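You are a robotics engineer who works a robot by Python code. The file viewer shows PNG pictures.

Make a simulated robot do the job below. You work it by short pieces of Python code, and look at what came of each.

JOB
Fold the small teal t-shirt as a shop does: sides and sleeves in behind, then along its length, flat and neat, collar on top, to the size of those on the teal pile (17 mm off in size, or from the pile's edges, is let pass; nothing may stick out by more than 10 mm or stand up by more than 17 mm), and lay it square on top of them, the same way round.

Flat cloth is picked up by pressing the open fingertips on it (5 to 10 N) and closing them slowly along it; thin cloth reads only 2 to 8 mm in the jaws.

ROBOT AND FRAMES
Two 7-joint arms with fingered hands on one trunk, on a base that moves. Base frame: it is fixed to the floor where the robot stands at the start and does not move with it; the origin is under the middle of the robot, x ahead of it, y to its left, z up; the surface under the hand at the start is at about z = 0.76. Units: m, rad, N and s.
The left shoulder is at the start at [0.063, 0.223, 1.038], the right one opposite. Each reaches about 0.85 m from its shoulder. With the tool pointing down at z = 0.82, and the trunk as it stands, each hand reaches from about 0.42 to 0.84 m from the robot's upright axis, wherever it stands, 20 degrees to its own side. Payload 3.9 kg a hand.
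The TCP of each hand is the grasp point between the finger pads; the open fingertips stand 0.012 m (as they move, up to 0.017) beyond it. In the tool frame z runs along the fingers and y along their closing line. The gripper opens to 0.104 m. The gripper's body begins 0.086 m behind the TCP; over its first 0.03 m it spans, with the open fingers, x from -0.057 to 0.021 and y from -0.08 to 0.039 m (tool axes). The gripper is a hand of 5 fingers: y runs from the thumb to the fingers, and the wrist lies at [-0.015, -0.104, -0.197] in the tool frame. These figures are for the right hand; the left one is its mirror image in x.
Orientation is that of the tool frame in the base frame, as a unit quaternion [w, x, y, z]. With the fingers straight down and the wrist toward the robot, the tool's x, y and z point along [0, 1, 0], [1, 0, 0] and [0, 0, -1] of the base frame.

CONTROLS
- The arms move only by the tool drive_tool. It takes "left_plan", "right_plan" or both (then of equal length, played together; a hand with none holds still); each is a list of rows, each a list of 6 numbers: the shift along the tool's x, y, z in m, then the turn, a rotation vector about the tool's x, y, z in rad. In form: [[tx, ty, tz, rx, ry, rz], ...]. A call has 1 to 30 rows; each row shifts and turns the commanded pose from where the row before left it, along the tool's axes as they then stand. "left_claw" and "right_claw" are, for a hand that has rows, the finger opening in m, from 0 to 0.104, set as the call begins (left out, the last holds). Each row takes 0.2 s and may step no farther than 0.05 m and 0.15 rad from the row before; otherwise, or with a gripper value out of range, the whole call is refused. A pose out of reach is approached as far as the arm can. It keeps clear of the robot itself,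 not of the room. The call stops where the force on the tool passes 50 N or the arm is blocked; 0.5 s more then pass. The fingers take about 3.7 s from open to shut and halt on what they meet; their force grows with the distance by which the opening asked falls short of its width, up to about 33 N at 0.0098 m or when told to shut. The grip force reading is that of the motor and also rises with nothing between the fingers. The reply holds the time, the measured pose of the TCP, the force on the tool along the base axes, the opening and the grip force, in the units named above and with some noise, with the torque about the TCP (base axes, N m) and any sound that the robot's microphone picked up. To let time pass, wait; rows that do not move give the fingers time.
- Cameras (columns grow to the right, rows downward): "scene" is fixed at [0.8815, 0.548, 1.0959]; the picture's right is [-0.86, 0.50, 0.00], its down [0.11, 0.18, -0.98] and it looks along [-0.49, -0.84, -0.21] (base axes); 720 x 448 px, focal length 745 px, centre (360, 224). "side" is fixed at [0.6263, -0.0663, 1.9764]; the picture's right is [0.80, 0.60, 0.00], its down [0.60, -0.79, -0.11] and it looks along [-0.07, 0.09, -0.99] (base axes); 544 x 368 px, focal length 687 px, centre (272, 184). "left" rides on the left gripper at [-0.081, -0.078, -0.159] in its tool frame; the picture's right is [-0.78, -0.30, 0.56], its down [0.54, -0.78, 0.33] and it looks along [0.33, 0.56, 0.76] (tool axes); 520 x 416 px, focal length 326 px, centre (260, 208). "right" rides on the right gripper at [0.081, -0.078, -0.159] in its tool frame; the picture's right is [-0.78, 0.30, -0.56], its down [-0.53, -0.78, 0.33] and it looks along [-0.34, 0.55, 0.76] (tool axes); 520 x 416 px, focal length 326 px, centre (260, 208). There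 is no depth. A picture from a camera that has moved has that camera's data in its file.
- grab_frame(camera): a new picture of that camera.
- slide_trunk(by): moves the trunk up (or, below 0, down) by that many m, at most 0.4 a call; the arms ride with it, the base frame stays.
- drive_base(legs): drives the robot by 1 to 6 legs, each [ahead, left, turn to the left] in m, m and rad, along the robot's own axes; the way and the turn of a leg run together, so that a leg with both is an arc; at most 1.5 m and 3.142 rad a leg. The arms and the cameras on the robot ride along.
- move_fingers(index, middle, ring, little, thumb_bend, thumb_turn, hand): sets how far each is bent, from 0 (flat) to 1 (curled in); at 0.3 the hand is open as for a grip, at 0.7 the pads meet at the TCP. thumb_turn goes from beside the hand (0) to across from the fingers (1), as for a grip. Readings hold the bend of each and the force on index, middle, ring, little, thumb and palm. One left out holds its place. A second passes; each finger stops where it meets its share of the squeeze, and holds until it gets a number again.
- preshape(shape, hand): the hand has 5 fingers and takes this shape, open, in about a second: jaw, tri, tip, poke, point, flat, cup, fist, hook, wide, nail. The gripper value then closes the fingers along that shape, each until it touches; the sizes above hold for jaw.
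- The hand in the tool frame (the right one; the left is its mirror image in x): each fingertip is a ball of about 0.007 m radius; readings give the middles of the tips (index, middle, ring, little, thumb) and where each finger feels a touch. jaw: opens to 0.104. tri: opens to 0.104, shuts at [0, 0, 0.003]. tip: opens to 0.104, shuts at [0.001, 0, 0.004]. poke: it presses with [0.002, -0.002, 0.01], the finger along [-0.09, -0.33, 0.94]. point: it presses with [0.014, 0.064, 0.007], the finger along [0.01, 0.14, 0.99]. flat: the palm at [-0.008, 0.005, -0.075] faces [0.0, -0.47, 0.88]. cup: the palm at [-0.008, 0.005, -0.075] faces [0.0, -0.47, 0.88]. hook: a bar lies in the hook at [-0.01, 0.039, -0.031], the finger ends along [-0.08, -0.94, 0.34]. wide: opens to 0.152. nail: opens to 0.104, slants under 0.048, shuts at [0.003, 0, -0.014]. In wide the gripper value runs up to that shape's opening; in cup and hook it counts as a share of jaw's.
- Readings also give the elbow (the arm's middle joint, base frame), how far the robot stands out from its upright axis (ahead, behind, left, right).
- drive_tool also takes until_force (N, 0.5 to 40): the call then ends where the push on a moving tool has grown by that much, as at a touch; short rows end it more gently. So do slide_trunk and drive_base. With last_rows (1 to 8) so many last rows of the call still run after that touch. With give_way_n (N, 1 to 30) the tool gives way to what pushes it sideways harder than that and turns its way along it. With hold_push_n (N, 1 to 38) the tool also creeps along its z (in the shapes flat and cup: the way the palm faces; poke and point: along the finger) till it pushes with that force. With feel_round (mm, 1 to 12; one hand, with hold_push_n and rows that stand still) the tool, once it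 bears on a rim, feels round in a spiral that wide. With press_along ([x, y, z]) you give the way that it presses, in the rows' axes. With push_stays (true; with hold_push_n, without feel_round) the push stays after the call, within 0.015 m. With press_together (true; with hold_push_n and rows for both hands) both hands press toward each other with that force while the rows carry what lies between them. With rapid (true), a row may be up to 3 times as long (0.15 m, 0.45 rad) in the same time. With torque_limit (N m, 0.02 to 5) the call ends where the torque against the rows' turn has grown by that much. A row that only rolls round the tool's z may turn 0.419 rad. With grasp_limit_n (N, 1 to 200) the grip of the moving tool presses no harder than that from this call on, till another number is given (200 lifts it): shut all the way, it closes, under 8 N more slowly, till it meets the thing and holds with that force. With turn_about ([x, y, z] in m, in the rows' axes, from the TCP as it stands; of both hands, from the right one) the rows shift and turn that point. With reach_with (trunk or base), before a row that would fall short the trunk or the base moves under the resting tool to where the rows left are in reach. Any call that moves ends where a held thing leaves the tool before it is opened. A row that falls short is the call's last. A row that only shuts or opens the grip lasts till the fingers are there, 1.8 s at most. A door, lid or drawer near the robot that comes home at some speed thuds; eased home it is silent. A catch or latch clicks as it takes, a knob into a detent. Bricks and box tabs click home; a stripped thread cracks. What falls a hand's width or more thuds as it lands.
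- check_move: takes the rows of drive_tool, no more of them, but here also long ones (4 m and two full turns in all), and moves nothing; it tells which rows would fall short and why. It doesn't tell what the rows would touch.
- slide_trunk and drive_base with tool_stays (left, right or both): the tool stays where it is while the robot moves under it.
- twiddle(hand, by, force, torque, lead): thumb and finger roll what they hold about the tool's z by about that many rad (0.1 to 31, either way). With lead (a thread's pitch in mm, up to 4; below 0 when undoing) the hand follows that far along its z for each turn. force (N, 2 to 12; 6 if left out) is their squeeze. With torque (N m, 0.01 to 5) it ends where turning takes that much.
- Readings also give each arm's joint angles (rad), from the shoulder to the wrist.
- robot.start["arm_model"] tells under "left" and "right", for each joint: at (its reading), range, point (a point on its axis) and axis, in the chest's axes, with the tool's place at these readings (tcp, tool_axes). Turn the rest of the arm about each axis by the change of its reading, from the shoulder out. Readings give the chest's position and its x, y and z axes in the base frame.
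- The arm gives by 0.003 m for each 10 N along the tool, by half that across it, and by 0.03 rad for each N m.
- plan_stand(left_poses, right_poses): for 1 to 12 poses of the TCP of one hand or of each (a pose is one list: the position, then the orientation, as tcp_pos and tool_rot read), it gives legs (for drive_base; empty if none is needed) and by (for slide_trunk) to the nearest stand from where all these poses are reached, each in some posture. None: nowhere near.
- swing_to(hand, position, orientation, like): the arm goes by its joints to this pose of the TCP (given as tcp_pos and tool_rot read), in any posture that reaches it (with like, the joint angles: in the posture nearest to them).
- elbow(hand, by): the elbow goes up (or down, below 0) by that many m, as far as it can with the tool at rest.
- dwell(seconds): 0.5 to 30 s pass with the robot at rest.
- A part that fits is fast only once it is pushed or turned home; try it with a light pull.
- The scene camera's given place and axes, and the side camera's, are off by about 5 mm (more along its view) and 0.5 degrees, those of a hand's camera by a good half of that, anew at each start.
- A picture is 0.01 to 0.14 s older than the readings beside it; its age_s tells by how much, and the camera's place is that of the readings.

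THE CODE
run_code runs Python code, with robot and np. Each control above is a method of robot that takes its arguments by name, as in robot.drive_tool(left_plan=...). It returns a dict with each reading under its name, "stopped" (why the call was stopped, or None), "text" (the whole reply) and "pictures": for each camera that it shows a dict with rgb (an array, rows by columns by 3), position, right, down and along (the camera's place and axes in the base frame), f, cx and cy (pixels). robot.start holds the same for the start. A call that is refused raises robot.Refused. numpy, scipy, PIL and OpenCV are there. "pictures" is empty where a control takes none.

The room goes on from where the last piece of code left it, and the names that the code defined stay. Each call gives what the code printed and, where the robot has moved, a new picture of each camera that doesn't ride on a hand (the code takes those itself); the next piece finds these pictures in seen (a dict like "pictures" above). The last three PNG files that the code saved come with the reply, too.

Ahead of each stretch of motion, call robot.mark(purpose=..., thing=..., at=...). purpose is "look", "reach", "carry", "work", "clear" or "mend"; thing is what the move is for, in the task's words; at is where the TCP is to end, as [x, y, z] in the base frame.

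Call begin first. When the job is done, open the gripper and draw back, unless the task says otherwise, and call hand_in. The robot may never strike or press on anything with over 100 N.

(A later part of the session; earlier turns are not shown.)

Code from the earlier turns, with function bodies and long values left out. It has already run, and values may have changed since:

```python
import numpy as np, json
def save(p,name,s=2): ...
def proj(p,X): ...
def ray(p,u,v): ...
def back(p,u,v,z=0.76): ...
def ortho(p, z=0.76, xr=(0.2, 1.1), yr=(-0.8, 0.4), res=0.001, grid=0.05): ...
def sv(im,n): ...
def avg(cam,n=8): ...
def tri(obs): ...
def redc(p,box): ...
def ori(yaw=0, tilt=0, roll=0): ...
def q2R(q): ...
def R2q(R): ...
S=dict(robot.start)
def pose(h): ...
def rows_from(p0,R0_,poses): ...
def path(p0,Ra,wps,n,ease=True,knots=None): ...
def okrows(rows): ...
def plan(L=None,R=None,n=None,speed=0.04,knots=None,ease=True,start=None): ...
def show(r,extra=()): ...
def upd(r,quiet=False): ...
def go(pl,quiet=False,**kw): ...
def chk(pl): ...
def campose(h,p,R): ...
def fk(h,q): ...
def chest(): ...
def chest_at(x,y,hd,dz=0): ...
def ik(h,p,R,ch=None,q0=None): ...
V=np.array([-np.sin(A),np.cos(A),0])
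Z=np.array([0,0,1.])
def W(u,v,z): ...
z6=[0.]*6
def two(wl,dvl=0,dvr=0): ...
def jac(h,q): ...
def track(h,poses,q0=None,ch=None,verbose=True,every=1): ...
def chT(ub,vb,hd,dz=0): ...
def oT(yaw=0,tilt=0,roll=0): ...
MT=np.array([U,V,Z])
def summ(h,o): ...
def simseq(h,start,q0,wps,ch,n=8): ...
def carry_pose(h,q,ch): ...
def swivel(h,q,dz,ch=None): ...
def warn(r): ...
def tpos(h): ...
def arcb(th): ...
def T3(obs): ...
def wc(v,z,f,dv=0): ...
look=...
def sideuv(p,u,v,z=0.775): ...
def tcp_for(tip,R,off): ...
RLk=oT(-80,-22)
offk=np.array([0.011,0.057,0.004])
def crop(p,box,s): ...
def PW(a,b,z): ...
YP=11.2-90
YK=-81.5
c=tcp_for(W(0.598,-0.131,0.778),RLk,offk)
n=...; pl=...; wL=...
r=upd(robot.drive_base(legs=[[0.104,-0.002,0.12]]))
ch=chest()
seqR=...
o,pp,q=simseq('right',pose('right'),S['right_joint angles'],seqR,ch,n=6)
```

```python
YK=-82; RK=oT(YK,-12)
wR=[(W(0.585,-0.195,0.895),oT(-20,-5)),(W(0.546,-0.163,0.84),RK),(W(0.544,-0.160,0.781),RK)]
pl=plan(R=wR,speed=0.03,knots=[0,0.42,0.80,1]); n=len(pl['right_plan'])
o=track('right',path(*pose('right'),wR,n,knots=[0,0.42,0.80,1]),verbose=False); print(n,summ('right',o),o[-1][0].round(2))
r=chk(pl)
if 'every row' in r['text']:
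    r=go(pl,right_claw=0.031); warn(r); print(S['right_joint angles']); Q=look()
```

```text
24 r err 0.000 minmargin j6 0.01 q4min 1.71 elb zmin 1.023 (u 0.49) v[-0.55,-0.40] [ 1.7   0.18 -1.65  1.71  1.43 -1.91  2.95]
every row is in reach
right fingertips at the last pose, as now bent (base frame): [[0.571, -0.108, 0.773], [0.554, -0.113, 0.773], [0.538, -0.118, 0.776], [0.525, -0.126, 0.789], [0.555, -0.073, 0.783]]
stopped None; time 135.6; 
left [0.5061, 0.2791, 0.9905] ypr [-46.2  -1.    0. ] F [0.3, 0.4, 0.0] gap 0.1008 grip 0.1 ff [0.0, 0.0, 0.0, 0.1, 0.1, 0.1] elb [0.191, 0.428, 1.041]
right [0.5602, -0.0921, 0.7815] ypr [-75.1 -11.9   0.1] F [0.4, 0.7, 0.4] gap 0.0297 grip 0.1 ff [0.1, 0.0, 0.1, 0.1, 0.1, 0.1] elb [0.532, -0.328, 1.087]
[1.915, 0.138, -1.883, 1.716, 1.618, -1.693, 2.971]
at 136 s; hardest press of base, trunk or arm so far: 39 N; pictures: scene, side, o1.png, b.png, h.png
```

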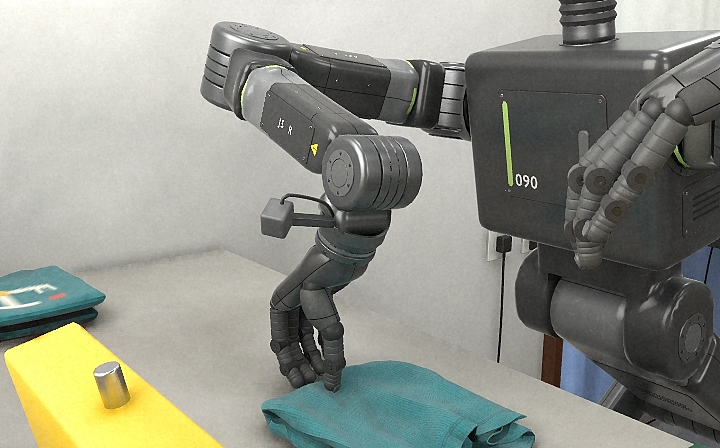

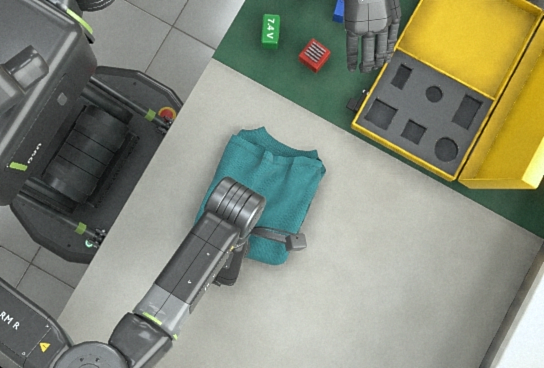

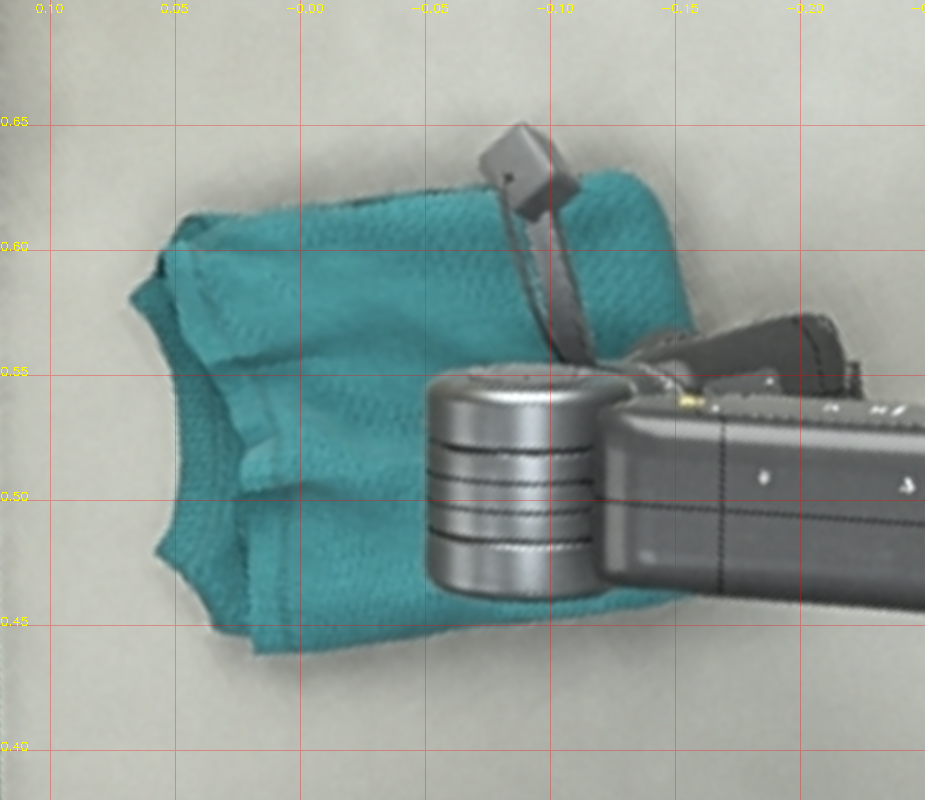

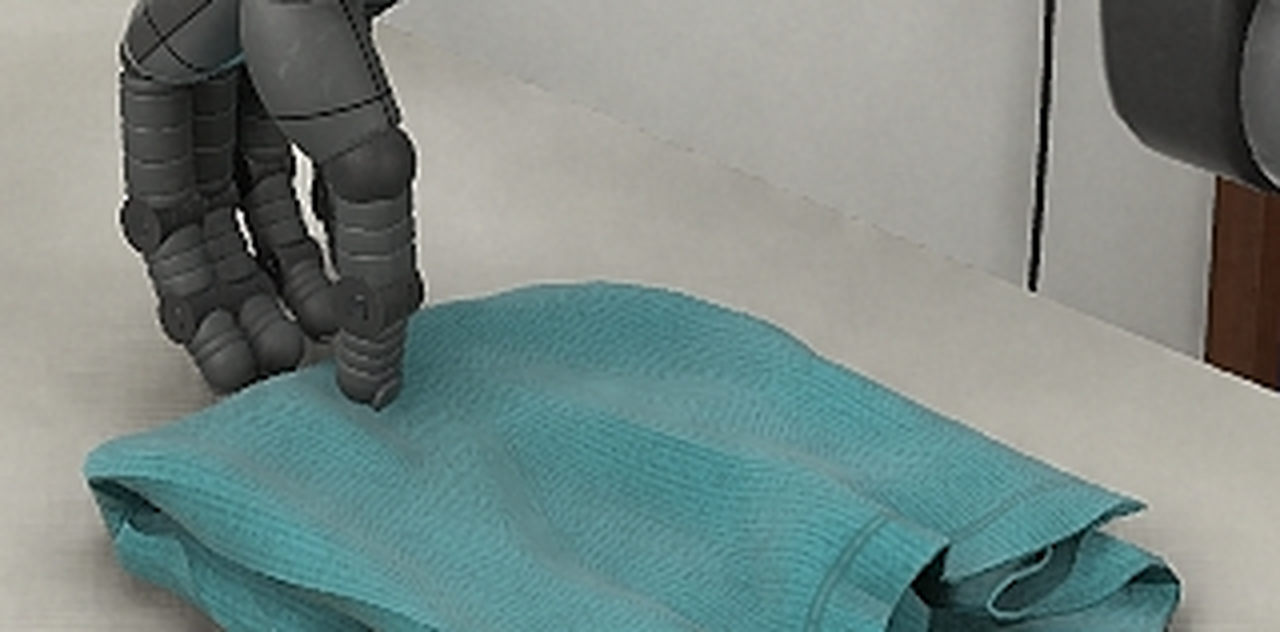

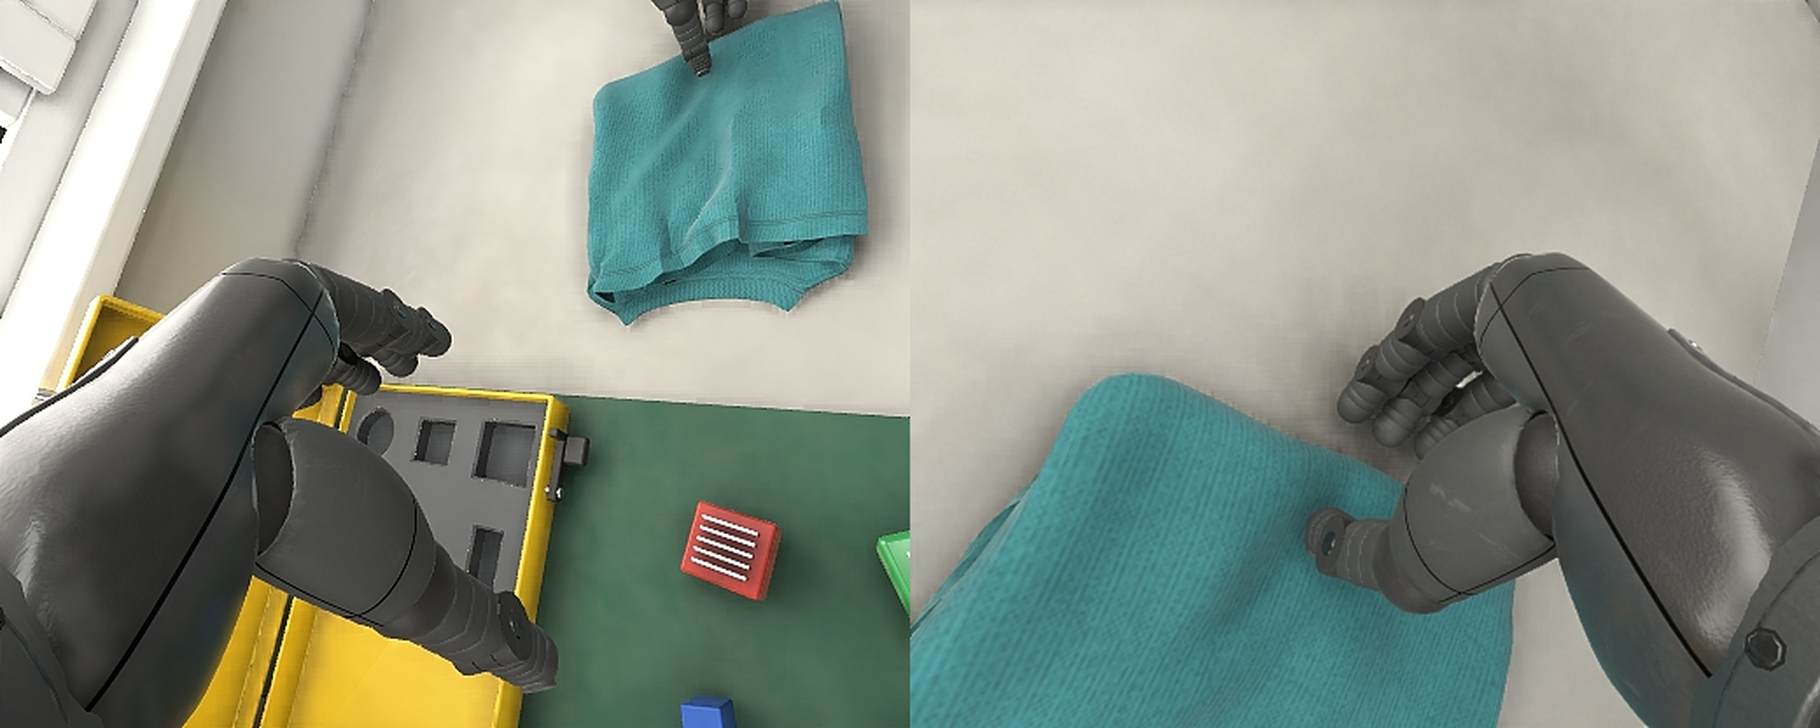

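```python
pl=plan(R=[(W(0.543,-0.159,0.7775),RK),(W(0.542,-0.151,0.7775),RK)],n=6,knots=[0,0.35,1],ease=False)
r=go(pl,hold_push_n=5); warn(r)
r=go({'right_plan':[z6]*8},hold_push_n=5,right_claw=0.0,grasp_limit_n=16); warn(r); print(S['right_fingertips'])
Q=look()
```

```text
stopped None; time 137.4; 
left [0.5059, 0.279, 0.9905] ypr [-46.2  -1.    0. ] F [0.3, 0.4, 0.1] gap 0.1008 grip 0.1 ff [0.1, 0.0, 0.1, 0.0, 0.0, 0.1] elb [0.191, 0.428, 1.041]
right [0.5573, -0.0847, 0.7769] ypr [-75.2 -11.6   0.1] F [0.2, -1.8, 5.3] gap 0.029 grip 0.0 ff [4.7, 0.0, 0.0, 0.0, 0.0, 0.0] elb [0.532, -0.319, 1.082]
stopped None; time 140.8; 
left [0.5059, 0.2791, 0.9905] ypr [-46.2  -1.    0. ] F [0.1, 0.5, 0.3] gap 0.1008 grip 0.0 ff [0.2, 0.1, 0.0, 0.0, 0.0, 0.0] elb [0.191, 0.428, 1.041]
right [0.5564, -0.0832, 0.7734] ypr [-75.1 -12.   -0. ] F [0.1, 0.2, 5.0] gap 0.0 grip 15.9 ff [0.1, 0.0, 0.1, 0.0, 0.0, 0.1] elb [0.532, -0.319, 1.08]
[[0.0084, 0.0033, 0.0038], [-0.0105, 0.0054, 0.0043], [-0.0279, 0.0003, 0.0], [-0.0432, 0.0017, -0.012], [-0.0002, -0.0084, 0.0037]]
at 141 s; hardest press of base, trunk or arm so far: 39 N; pictures: scene, side, o1.png, b.png, h.png
```

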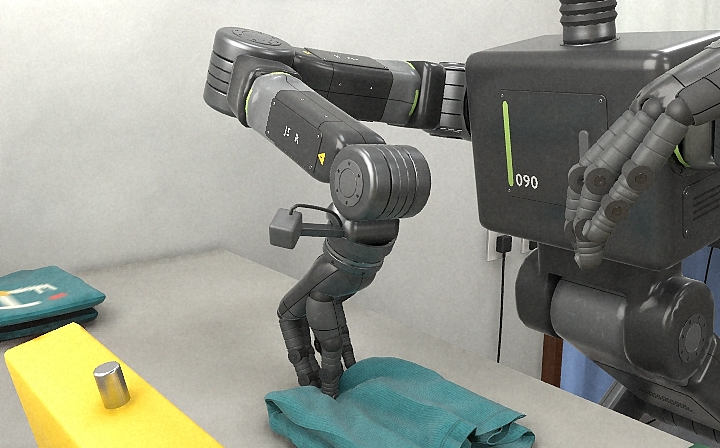

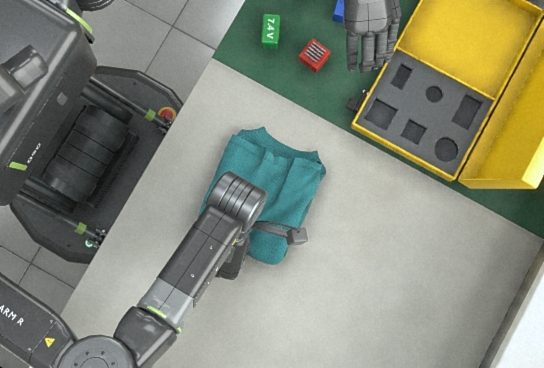

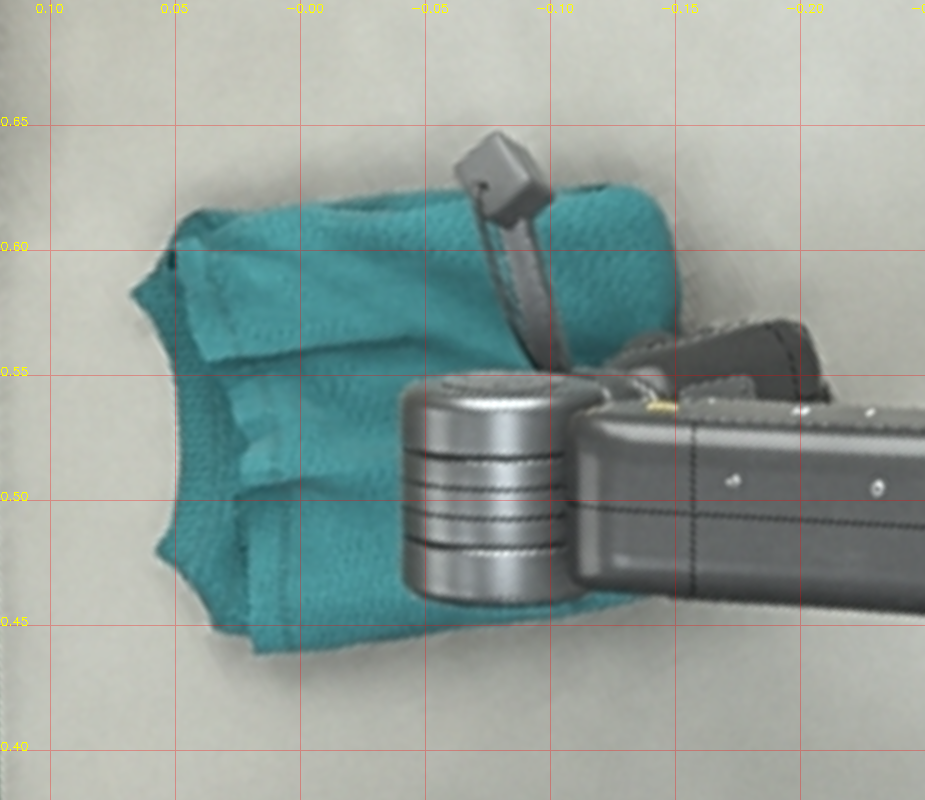

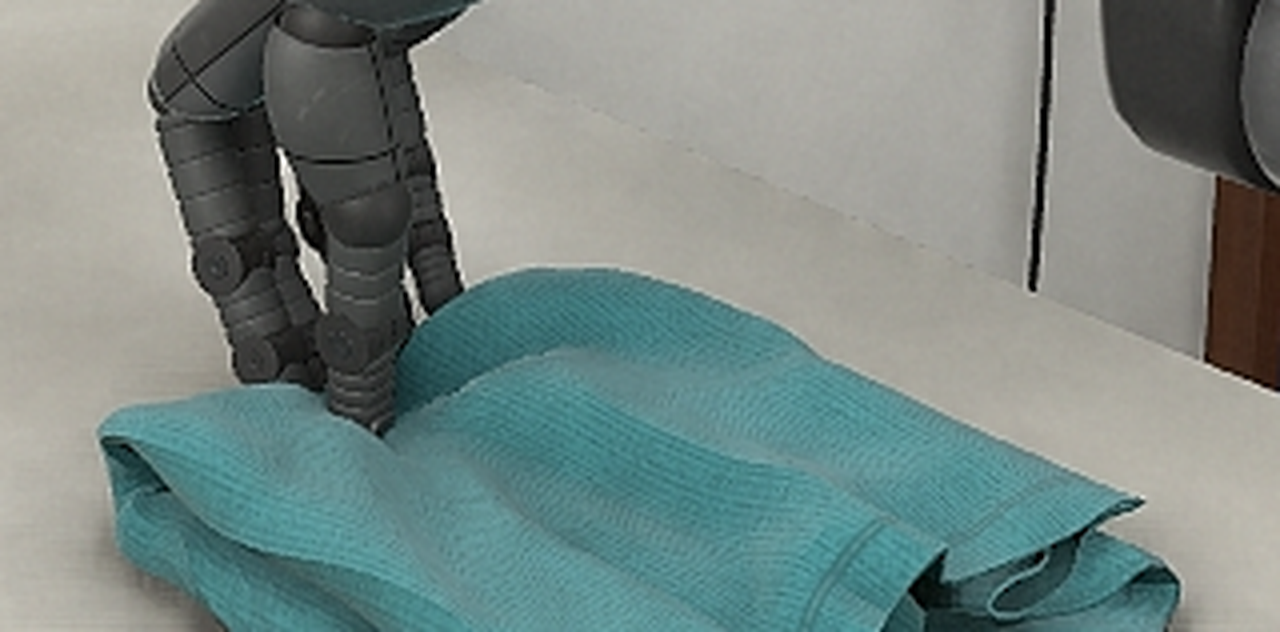

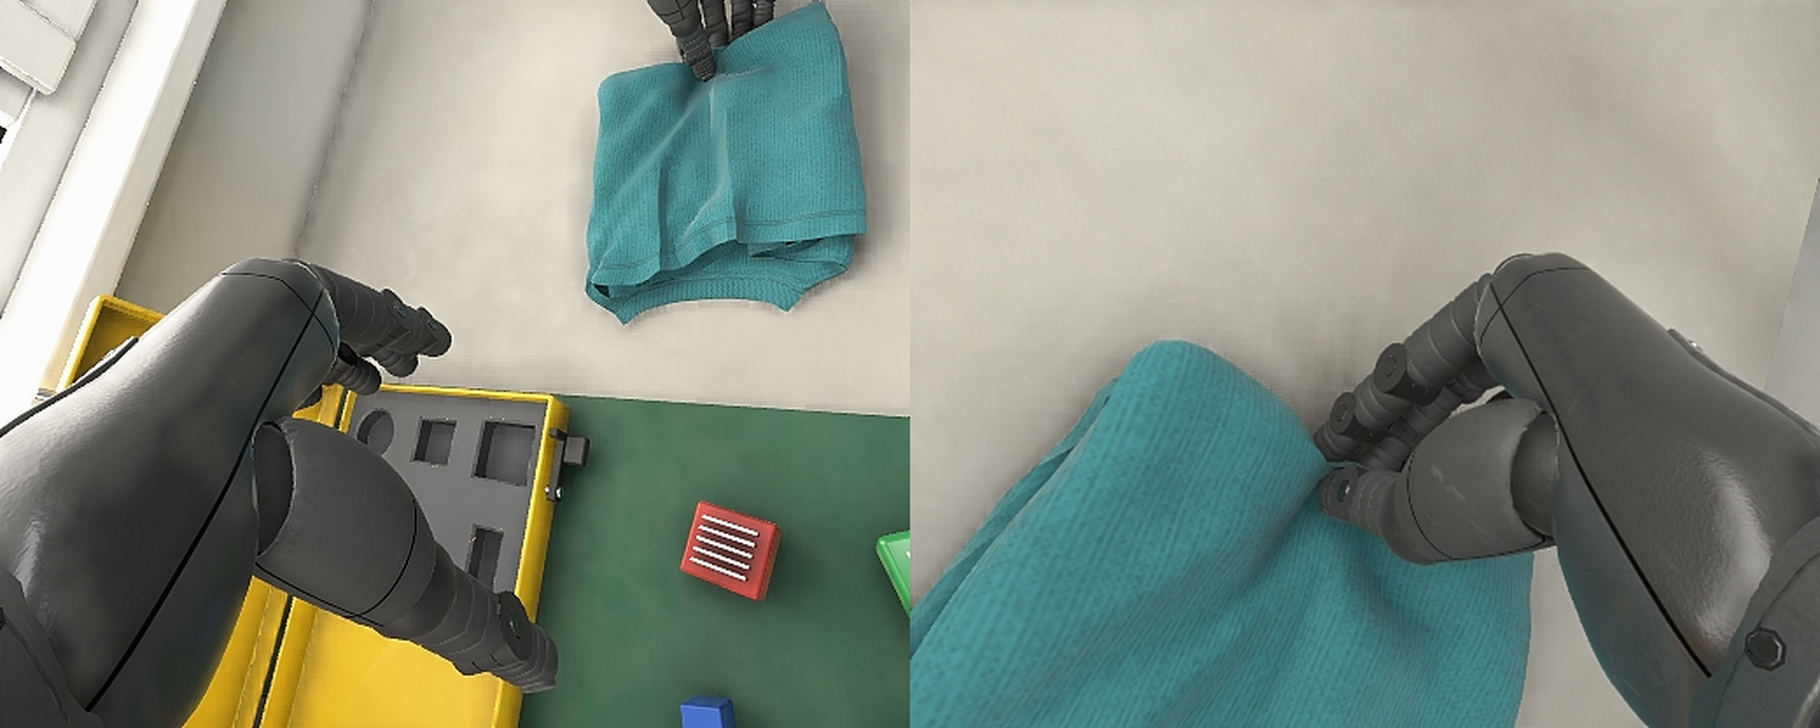

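```python
robot.mark(purpose='carry',thing='folded teal t-shirt, to the teal pile',at=PW(0,0.10,0.825).tolist())
wR=[(W(0.542,-0.151,0.80),RK),(W(0.545,-0.158,0.86),oT(YK,-9))]
pl=plan(R=wR,speed=0.014); r=chk(pl)
if 'every row' in r['text']:
    r=go(pl); warn(r); Q=look(crop=(220,230,540,448))
```

```text
every row is in reach
right fingertips at the last pose, as now bent (base frame): [[0.569, -0.09, 0.854], [0.552, -0.097, 0.853], [0.533, -0.098, 0.858], [0.519, -0.105, 0.87], [0.558, -0.081, 0.856]]
stopped None; time 142.9; 
left [0.5058, 0.2791, 0.9908] ypr [-46.2  -1.    0. ] F [-0.3, 0.8, 0.0] gap 0.1008 grip 0.0 ff [0.0, 0.0, 0.0, 0.0, 0.1, 0.0] elb [0.191, 0.428, 1.042]
right [0.5597, -0.0905, 0.859] ypr [-74.7  -9.3  -0.1] F [0.4, 0.2, 0.3] gap 0.0 grip 16.0 ff [0.1, 0.0, 0.0, 0.0, 0.0, 0.1] elb [0.516, -0.32, 1.151]
at 143 s; hardest press of base, trunk or arm so far: 39 N; pictures: scene, side, o1.png, b.png, h.png
```

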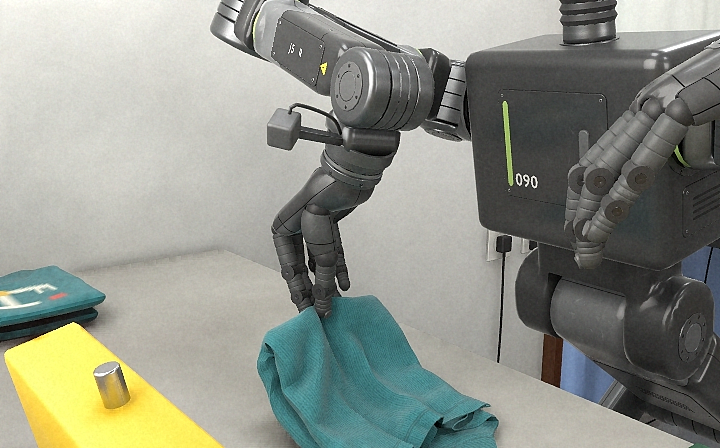

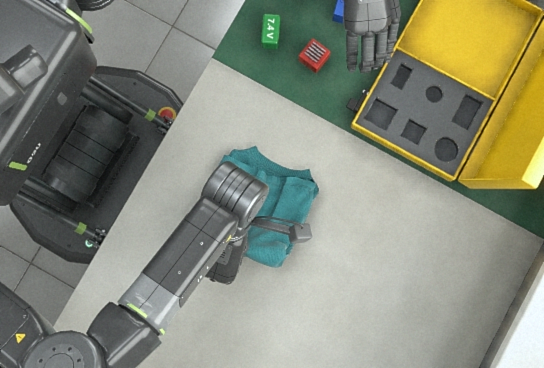

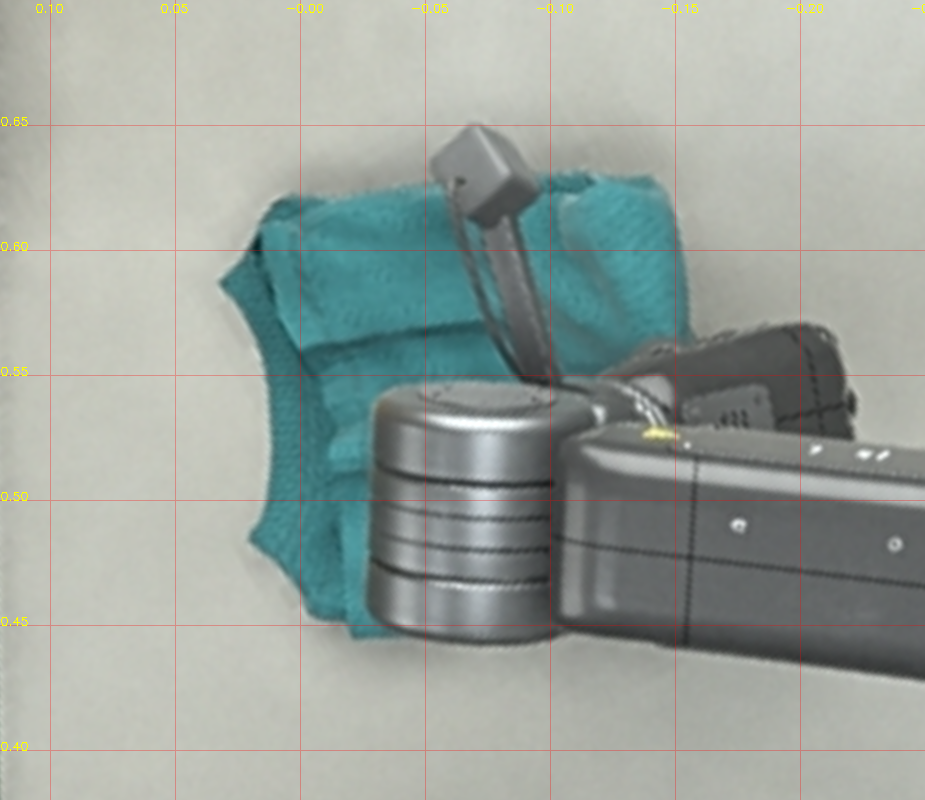

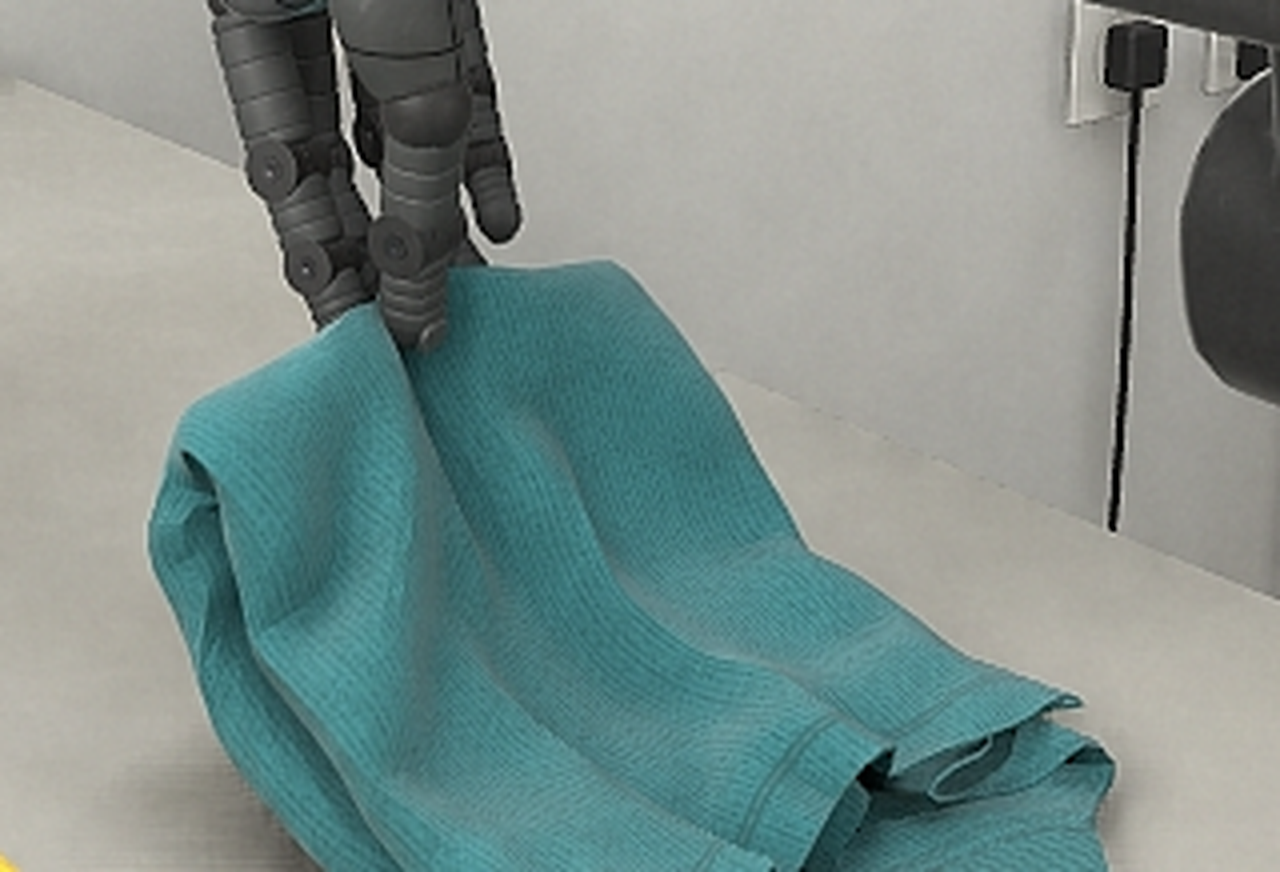

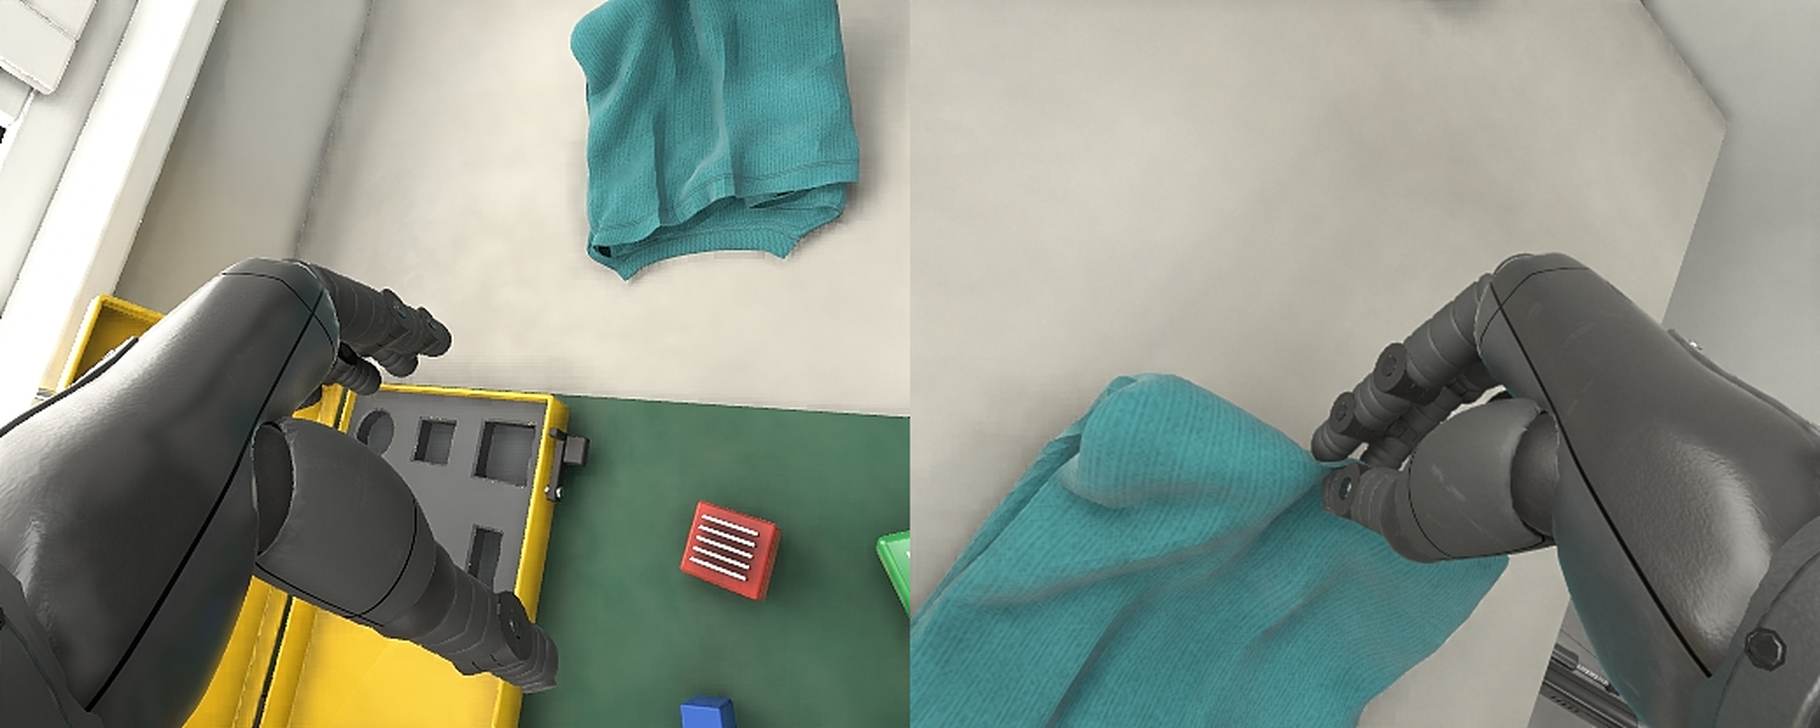

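```python
wR=[(W(0.555,-0.185,0.95),oT(YK,-5)),(W(0.58,-0.235,1.025),oT(YK,0))]
pl=plan(R=wR,speed=0.016); r=chk(pl)
if 'every row' in r['text']:
    r=go(pl); warn(r); print(S['right_joint angles']); Q=look(crop=(120,80,440,400))
```

```text
every row is in reach
right fingertips at the last pose, as now bent (base frame): [[0.614, -0.164, 1.02], [0.596, -0.17, 1.02], [0.577, -0.17, 1.024], [0.563, -0.174, 1.036], [0.601, -0.155, 1.02]]
stopped None; time 146.3; 
left [0.5061, 0.279, 0.9905] ypr [-46.2  -1.    0. ] F [0.0, 0.4, 0.2] gap 0.1008 grip 0.0 ff [0.0, 0.0, 0.0, 0.1, 0.1, 0.1] elb [0.191, 0.428, 1.041]
right [0.6043, -0.1624, 1.025] ypr [-75.2   0.1  -0. ] F [0.3, 0.3, -0.1] gap 0.0 grip 16.1 ff [0.0, 0.0, 0.0, 0.0, 0.0, 0.0] elb [0.444, -0.344, 1.267]
[2.55, 0.148, -2.044, 1.525, 2.012, -1.906, 2.499]
at 147 s; hardest press of base, trunk or arm so far: 39 N; pictures: scene, side, o1.png, b.png, h.png
```

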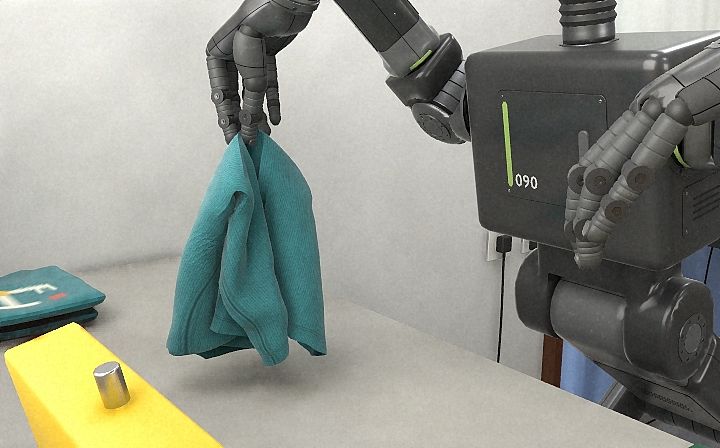

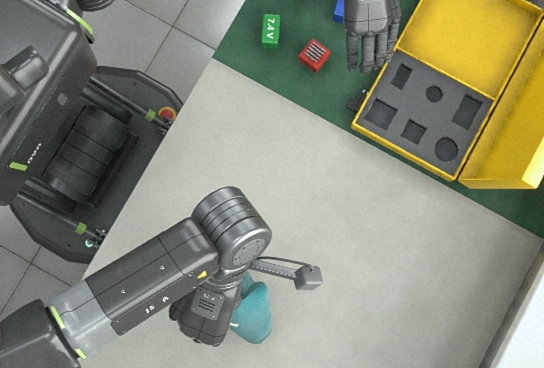

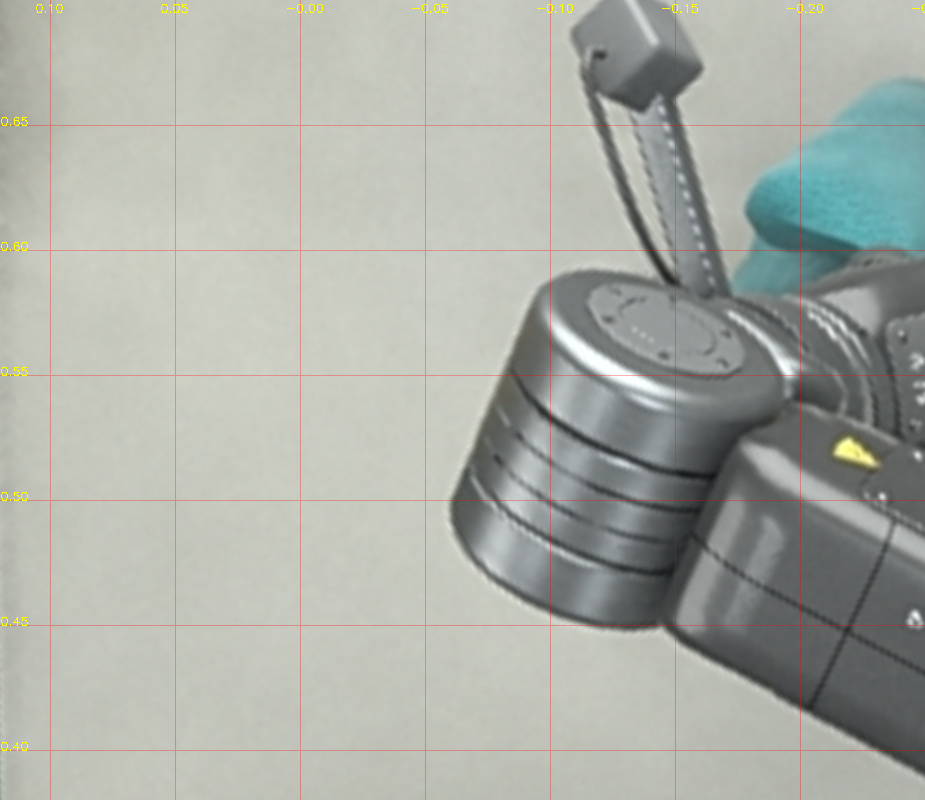

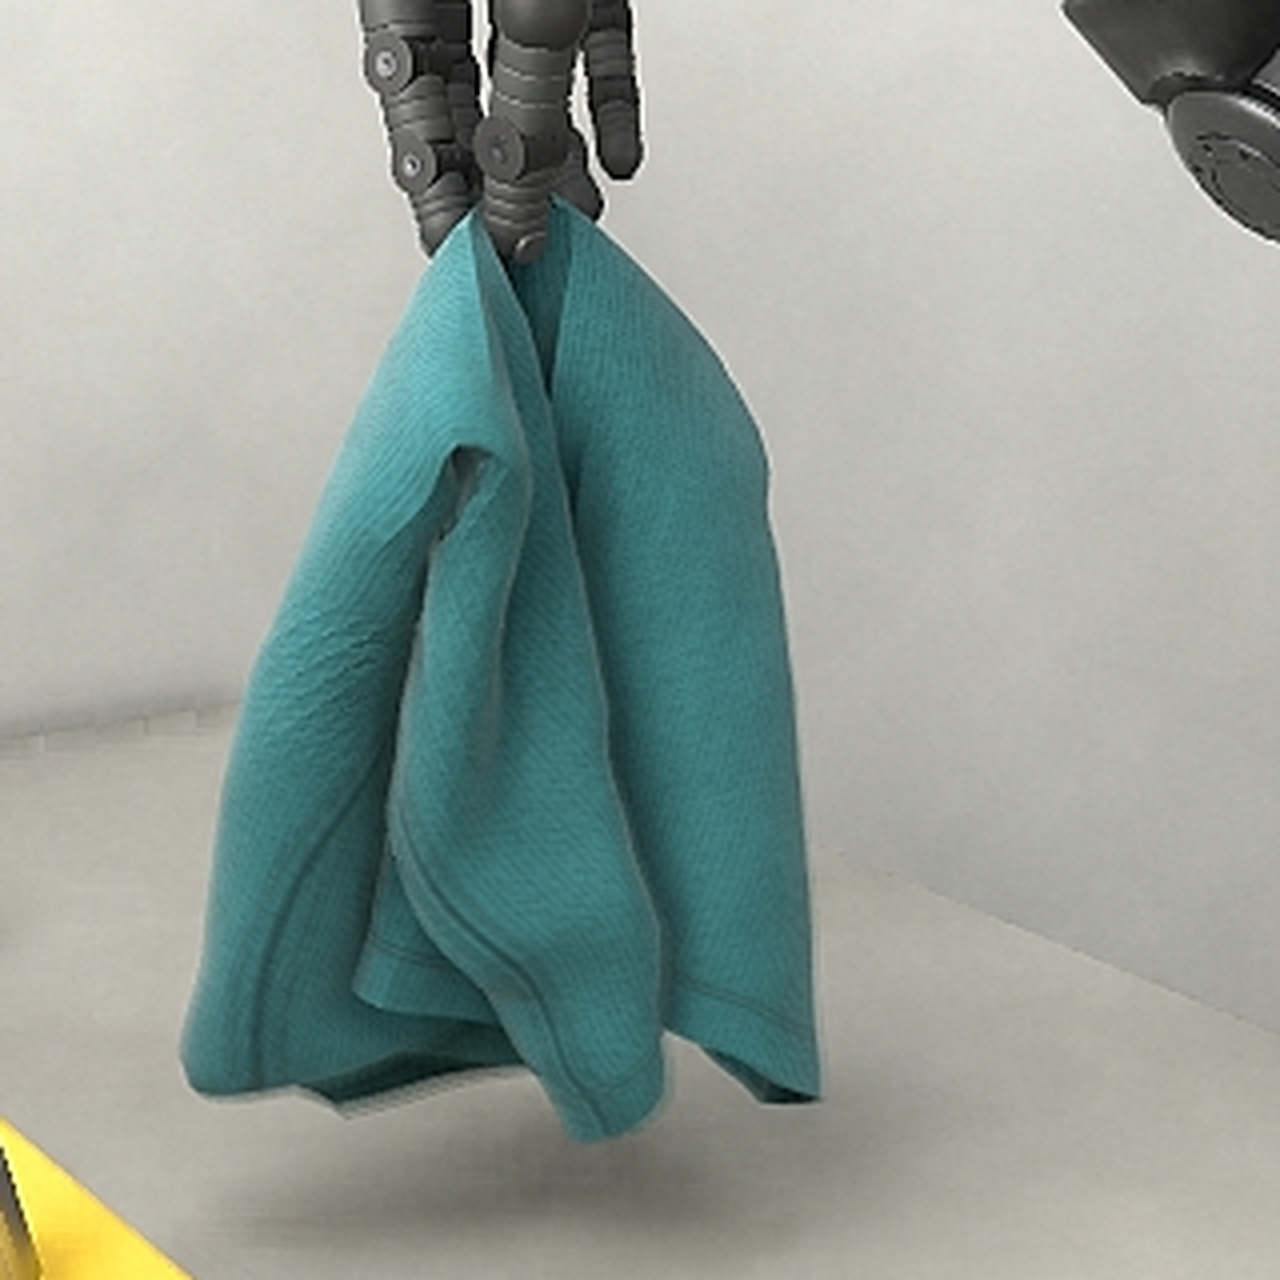

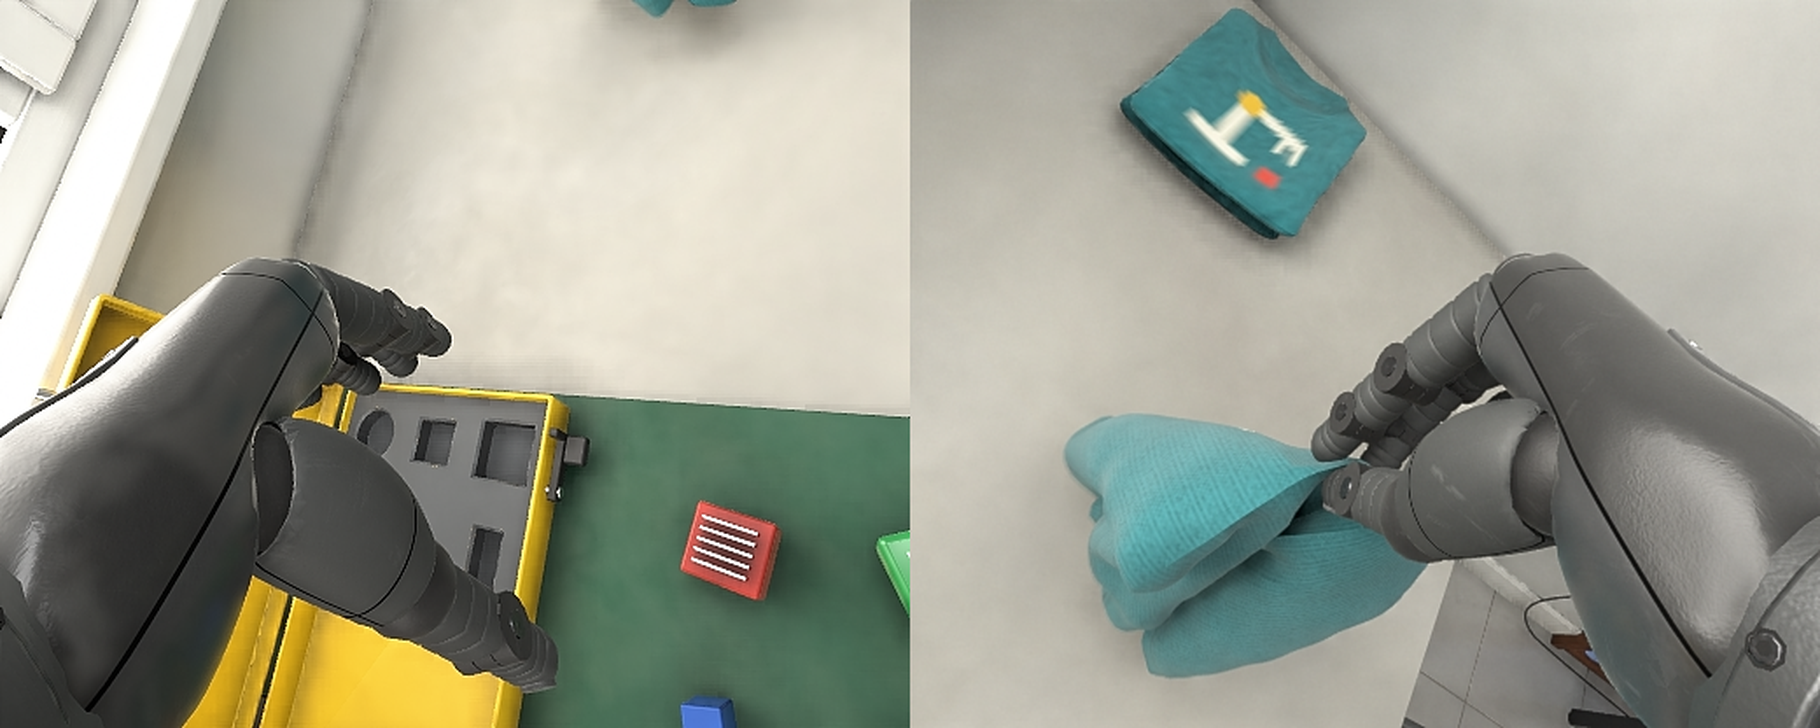

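```python
def segd(a,b,c,d):
    s=np.linspace(0,1,9)[:,None]; P_=a+(b-a)*s; Q_=c+(d-c)*s
    return np.linalg.norm(P_[:,None]-Q_[None],axis=2).min()
def caps(h,p,R,el):
    m=1 if h=='right' else -1; T=lambda x: p+R.apply([m*x[0],x[1],x[2]])
    wr=T([-0.015,-0.104,-0.197]); cam=T([0.081,-0.078,-0.159])
    return [(T([-0.015,0.0,-0.01]),T([-0.017,0.015,-0.08]),0.036),(T([-0.017,0.0,-0.08]),wr,0.045),(cam,cam,0.028),(wr,el,0.052)]
def clear(pL,RL,eL,pR,RR,eR):
    return min(segd(a,b,c,d)-r1-r2 for a,b,r1 in caps('left',pL,RL,eL) for c,d,r2 in caps('right',pR,RR,eR))
def pair(c,psi,tilt,thL,thR,half=0.066,rollL=0,rollR=0):
    # c: middle point; psi: heading in the base frame (deg)
    lat=np.array([-np.sin(np.radians(psi)),np.cos(np.radians(psi)),0])
    return (c+half*lat,ori(psi-thL,tilt,-rollL)),(c-half*lat,ori(psi+thR,tilt,rollR))
def simpair(seq,ch,qL,qR,n=4,first=True):
    sL=[s[0] for s in seq]; sR=[s[1] for s in seq]
    qL=ik('left',*sL[0],ch=ch,q0=qL)[0]; qR=ik('right',*sR[0],ch=ch,q0=qR)[0]
    oL,_,_=simseq('left',sL[0],qL,sL[1:],ch,n); oR,_,_=simseq('right',sR[0],qR,sR[1:],ch,n)
    cl=min(clear(*carry_pose('left',a[0],ch),a[2][3],*carry_pose('right',b[0],ch),b[2][3]) for a,b in zip(oL,oR))
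    return oL,oR,cl
qL0=np.array([1.7,0.4,-1.3,1.4,1.3,-1.2,0.2]); qR0=np.array([2.2,0.4,-2.0,1.7,1.4,-1.7,2.2])
import itertools,time
t0=time.time()
for (ub,vb,hd),(thL,thR) in itertools.product([(0.19,-0.28,-25),(0.19,-0.33,-25),(0.19,-0.33,-35),(0.19,-0.38,-30)],[(10,35),(20,25),(0,45)]):
    ch=chT(ub,vb,hd)
    seq=[pair(PW(0,0.10,0.825),YP,35,thL,thR),pair(PW(0,0.0,0.93),YP,35,thL,thR),pair(PW(0,-0.125,1.05),YP,35,thL,thR)]
    oL,oR,cl=simpair(seq,ch,qL0,qR0)
    print(ub,vb,hd,thL,thR,'clear %.3f'%cl,summ('left',oL),'|',summ('right',oR))
print(time.time()-t0)
```

```text
0.19 -0.28 -25 10 35 clear 0.022 l err 0.037 minmargin j4 0.22 q4min 0.26 elb zmin 0.884 (u 0.63) v[-0.30,-0.11] | r err 0.000 minmargin j6 0.22 q4min 1.86 elb zmin 1.148 (u 0.45) v[-0.73,-0.61]
0.19 -0.28 -25 20 25 clear 0.017 l err 0.071 minmargin j4 0.29 q4min 0.33 elb zmin 0.900 (u 0.64) v[-0.28,-0.14] | r err 0.000 minmargin j6 0.14 q4min 1.76 elb zmin 1.140 (u 0.45) v[-0.71,-0.59]
0.19 -0.28 -25 0 45 clear 0.040 l err 0.014 minmargin j4 0.02 q4min 0.05 elb zmin 0.886 (u 0.63) v[-0.33,-0.08] | r err 0.000 minmargin j3 0.28 q4min 1.92 elb zmin 1.153 (u 0.43) v[-0.75,-0.63]
0.19 -0.33 -25 10 35 clear 0.042 l err 0.005 minmargin j4 0.19 q4min 0.22 elb zmin 0.877 (u 0.62) v[-0.34,-0.12] | r err 0.000 minmargin j6 0.17 q4min 1.83 elb zmin 1.143 (u 0.46) v[-0.76,-0.62]
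0.19 -0.33 -25 20 25 clear 0.024 l err 0.037 minmargin j5 0.08 q4min 0.17 elb zmin 0.889 (u 0.63) v[-0.34,-0.15] | r err 0.000 minmargin j6 0.10 q4min 1.68 elb zmin 1.134 (u 0.46) v[-0.74,-0.60]
0.19 -0.33 -25 0 45 clear 0.048 l err 0.000 minmargin j2 0.42 q4min 0.69 elb zmin 0.881 (u 0.62) v[-0.30,-0.09] | r err 0.000 minmargin j6 0.25 q4min 1.96 elb zmin 1.150 (u 0.45) v[-0.78,-0.64]
0.19 -0.33 -35 10 35 clear 0.046 l err 0.000 minmargin j2 0.64 q4min 0.80 elb zmin 0.871 (u 0.64) v[-0.32,-0.10] | r err 0.000 minmargin j6 0.13 q4min 1.69 elb zmin 1.096 (u 0.42) v[-0.77,-0.64]
0.19 -0.33 -35 20 25 clear 0.045 l err 0.000 minmargin j4 0.28 q4min 0.32 elb zmin 0.876 (u 0.65) v[-0.35,-0.13] | r err 0.000 minmargin j6 0.01 q4min 1.54 elb zmin 1.080 (u 0.43) v[-0.75,-0.62]
0.19 -0.33 -35 0 45 clear 0.048 l err 0.000 minmargin j2 0.73 q4min 1.03 elb zmin 0.891 (u 0.64) v[-0.29,-0.07] | r err 0.000 minmargin j2 0.14 q4min 1.80 elb zmin 1.142 (u 0.41) v[-0.76,-0.64]
0.19 -0.38 -30 10 35 clear 0.046 l err 0.000 minmargin j2 0.64 q4min 0.87 elb zmin 0.869 (u 0.62) v[-0.32,-0.12] | r err 0.000 minmargin j6 0.02 q4min 1.66 elb zmin 1.088 (u 0.45) v[-0.81,-0.65]
0.19 -0.38 -30 20 25 clear 0.045 l err 0.000 minmargin j4 0.46 q4min 0.49 elb zmin 0.877 (u 0.63) v[-0.36,-0.15] | r err 0.031 minmargin j6 0.03 q4min 1.57 elb zmin 1.112 (u 0.45) v[-0.77,-0.64]
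0.19 -0.38 -30 0 45 clear 0.048 l err 0.000 minmargin j2 0.72 q4min 1.10 elb zmin 0.878 (u 0.61) v[-0.30,-0.09] | r err 0.000 minmargin j2 0.14 q4min 1.81 elb zmin 1.115 (u 0.45) v[-0.82,-0.67]
2.8390886783599854
at 147 s; hardest press of base, trunk or arm so far: 39 N; pictures: none, as the robot has not moved
```

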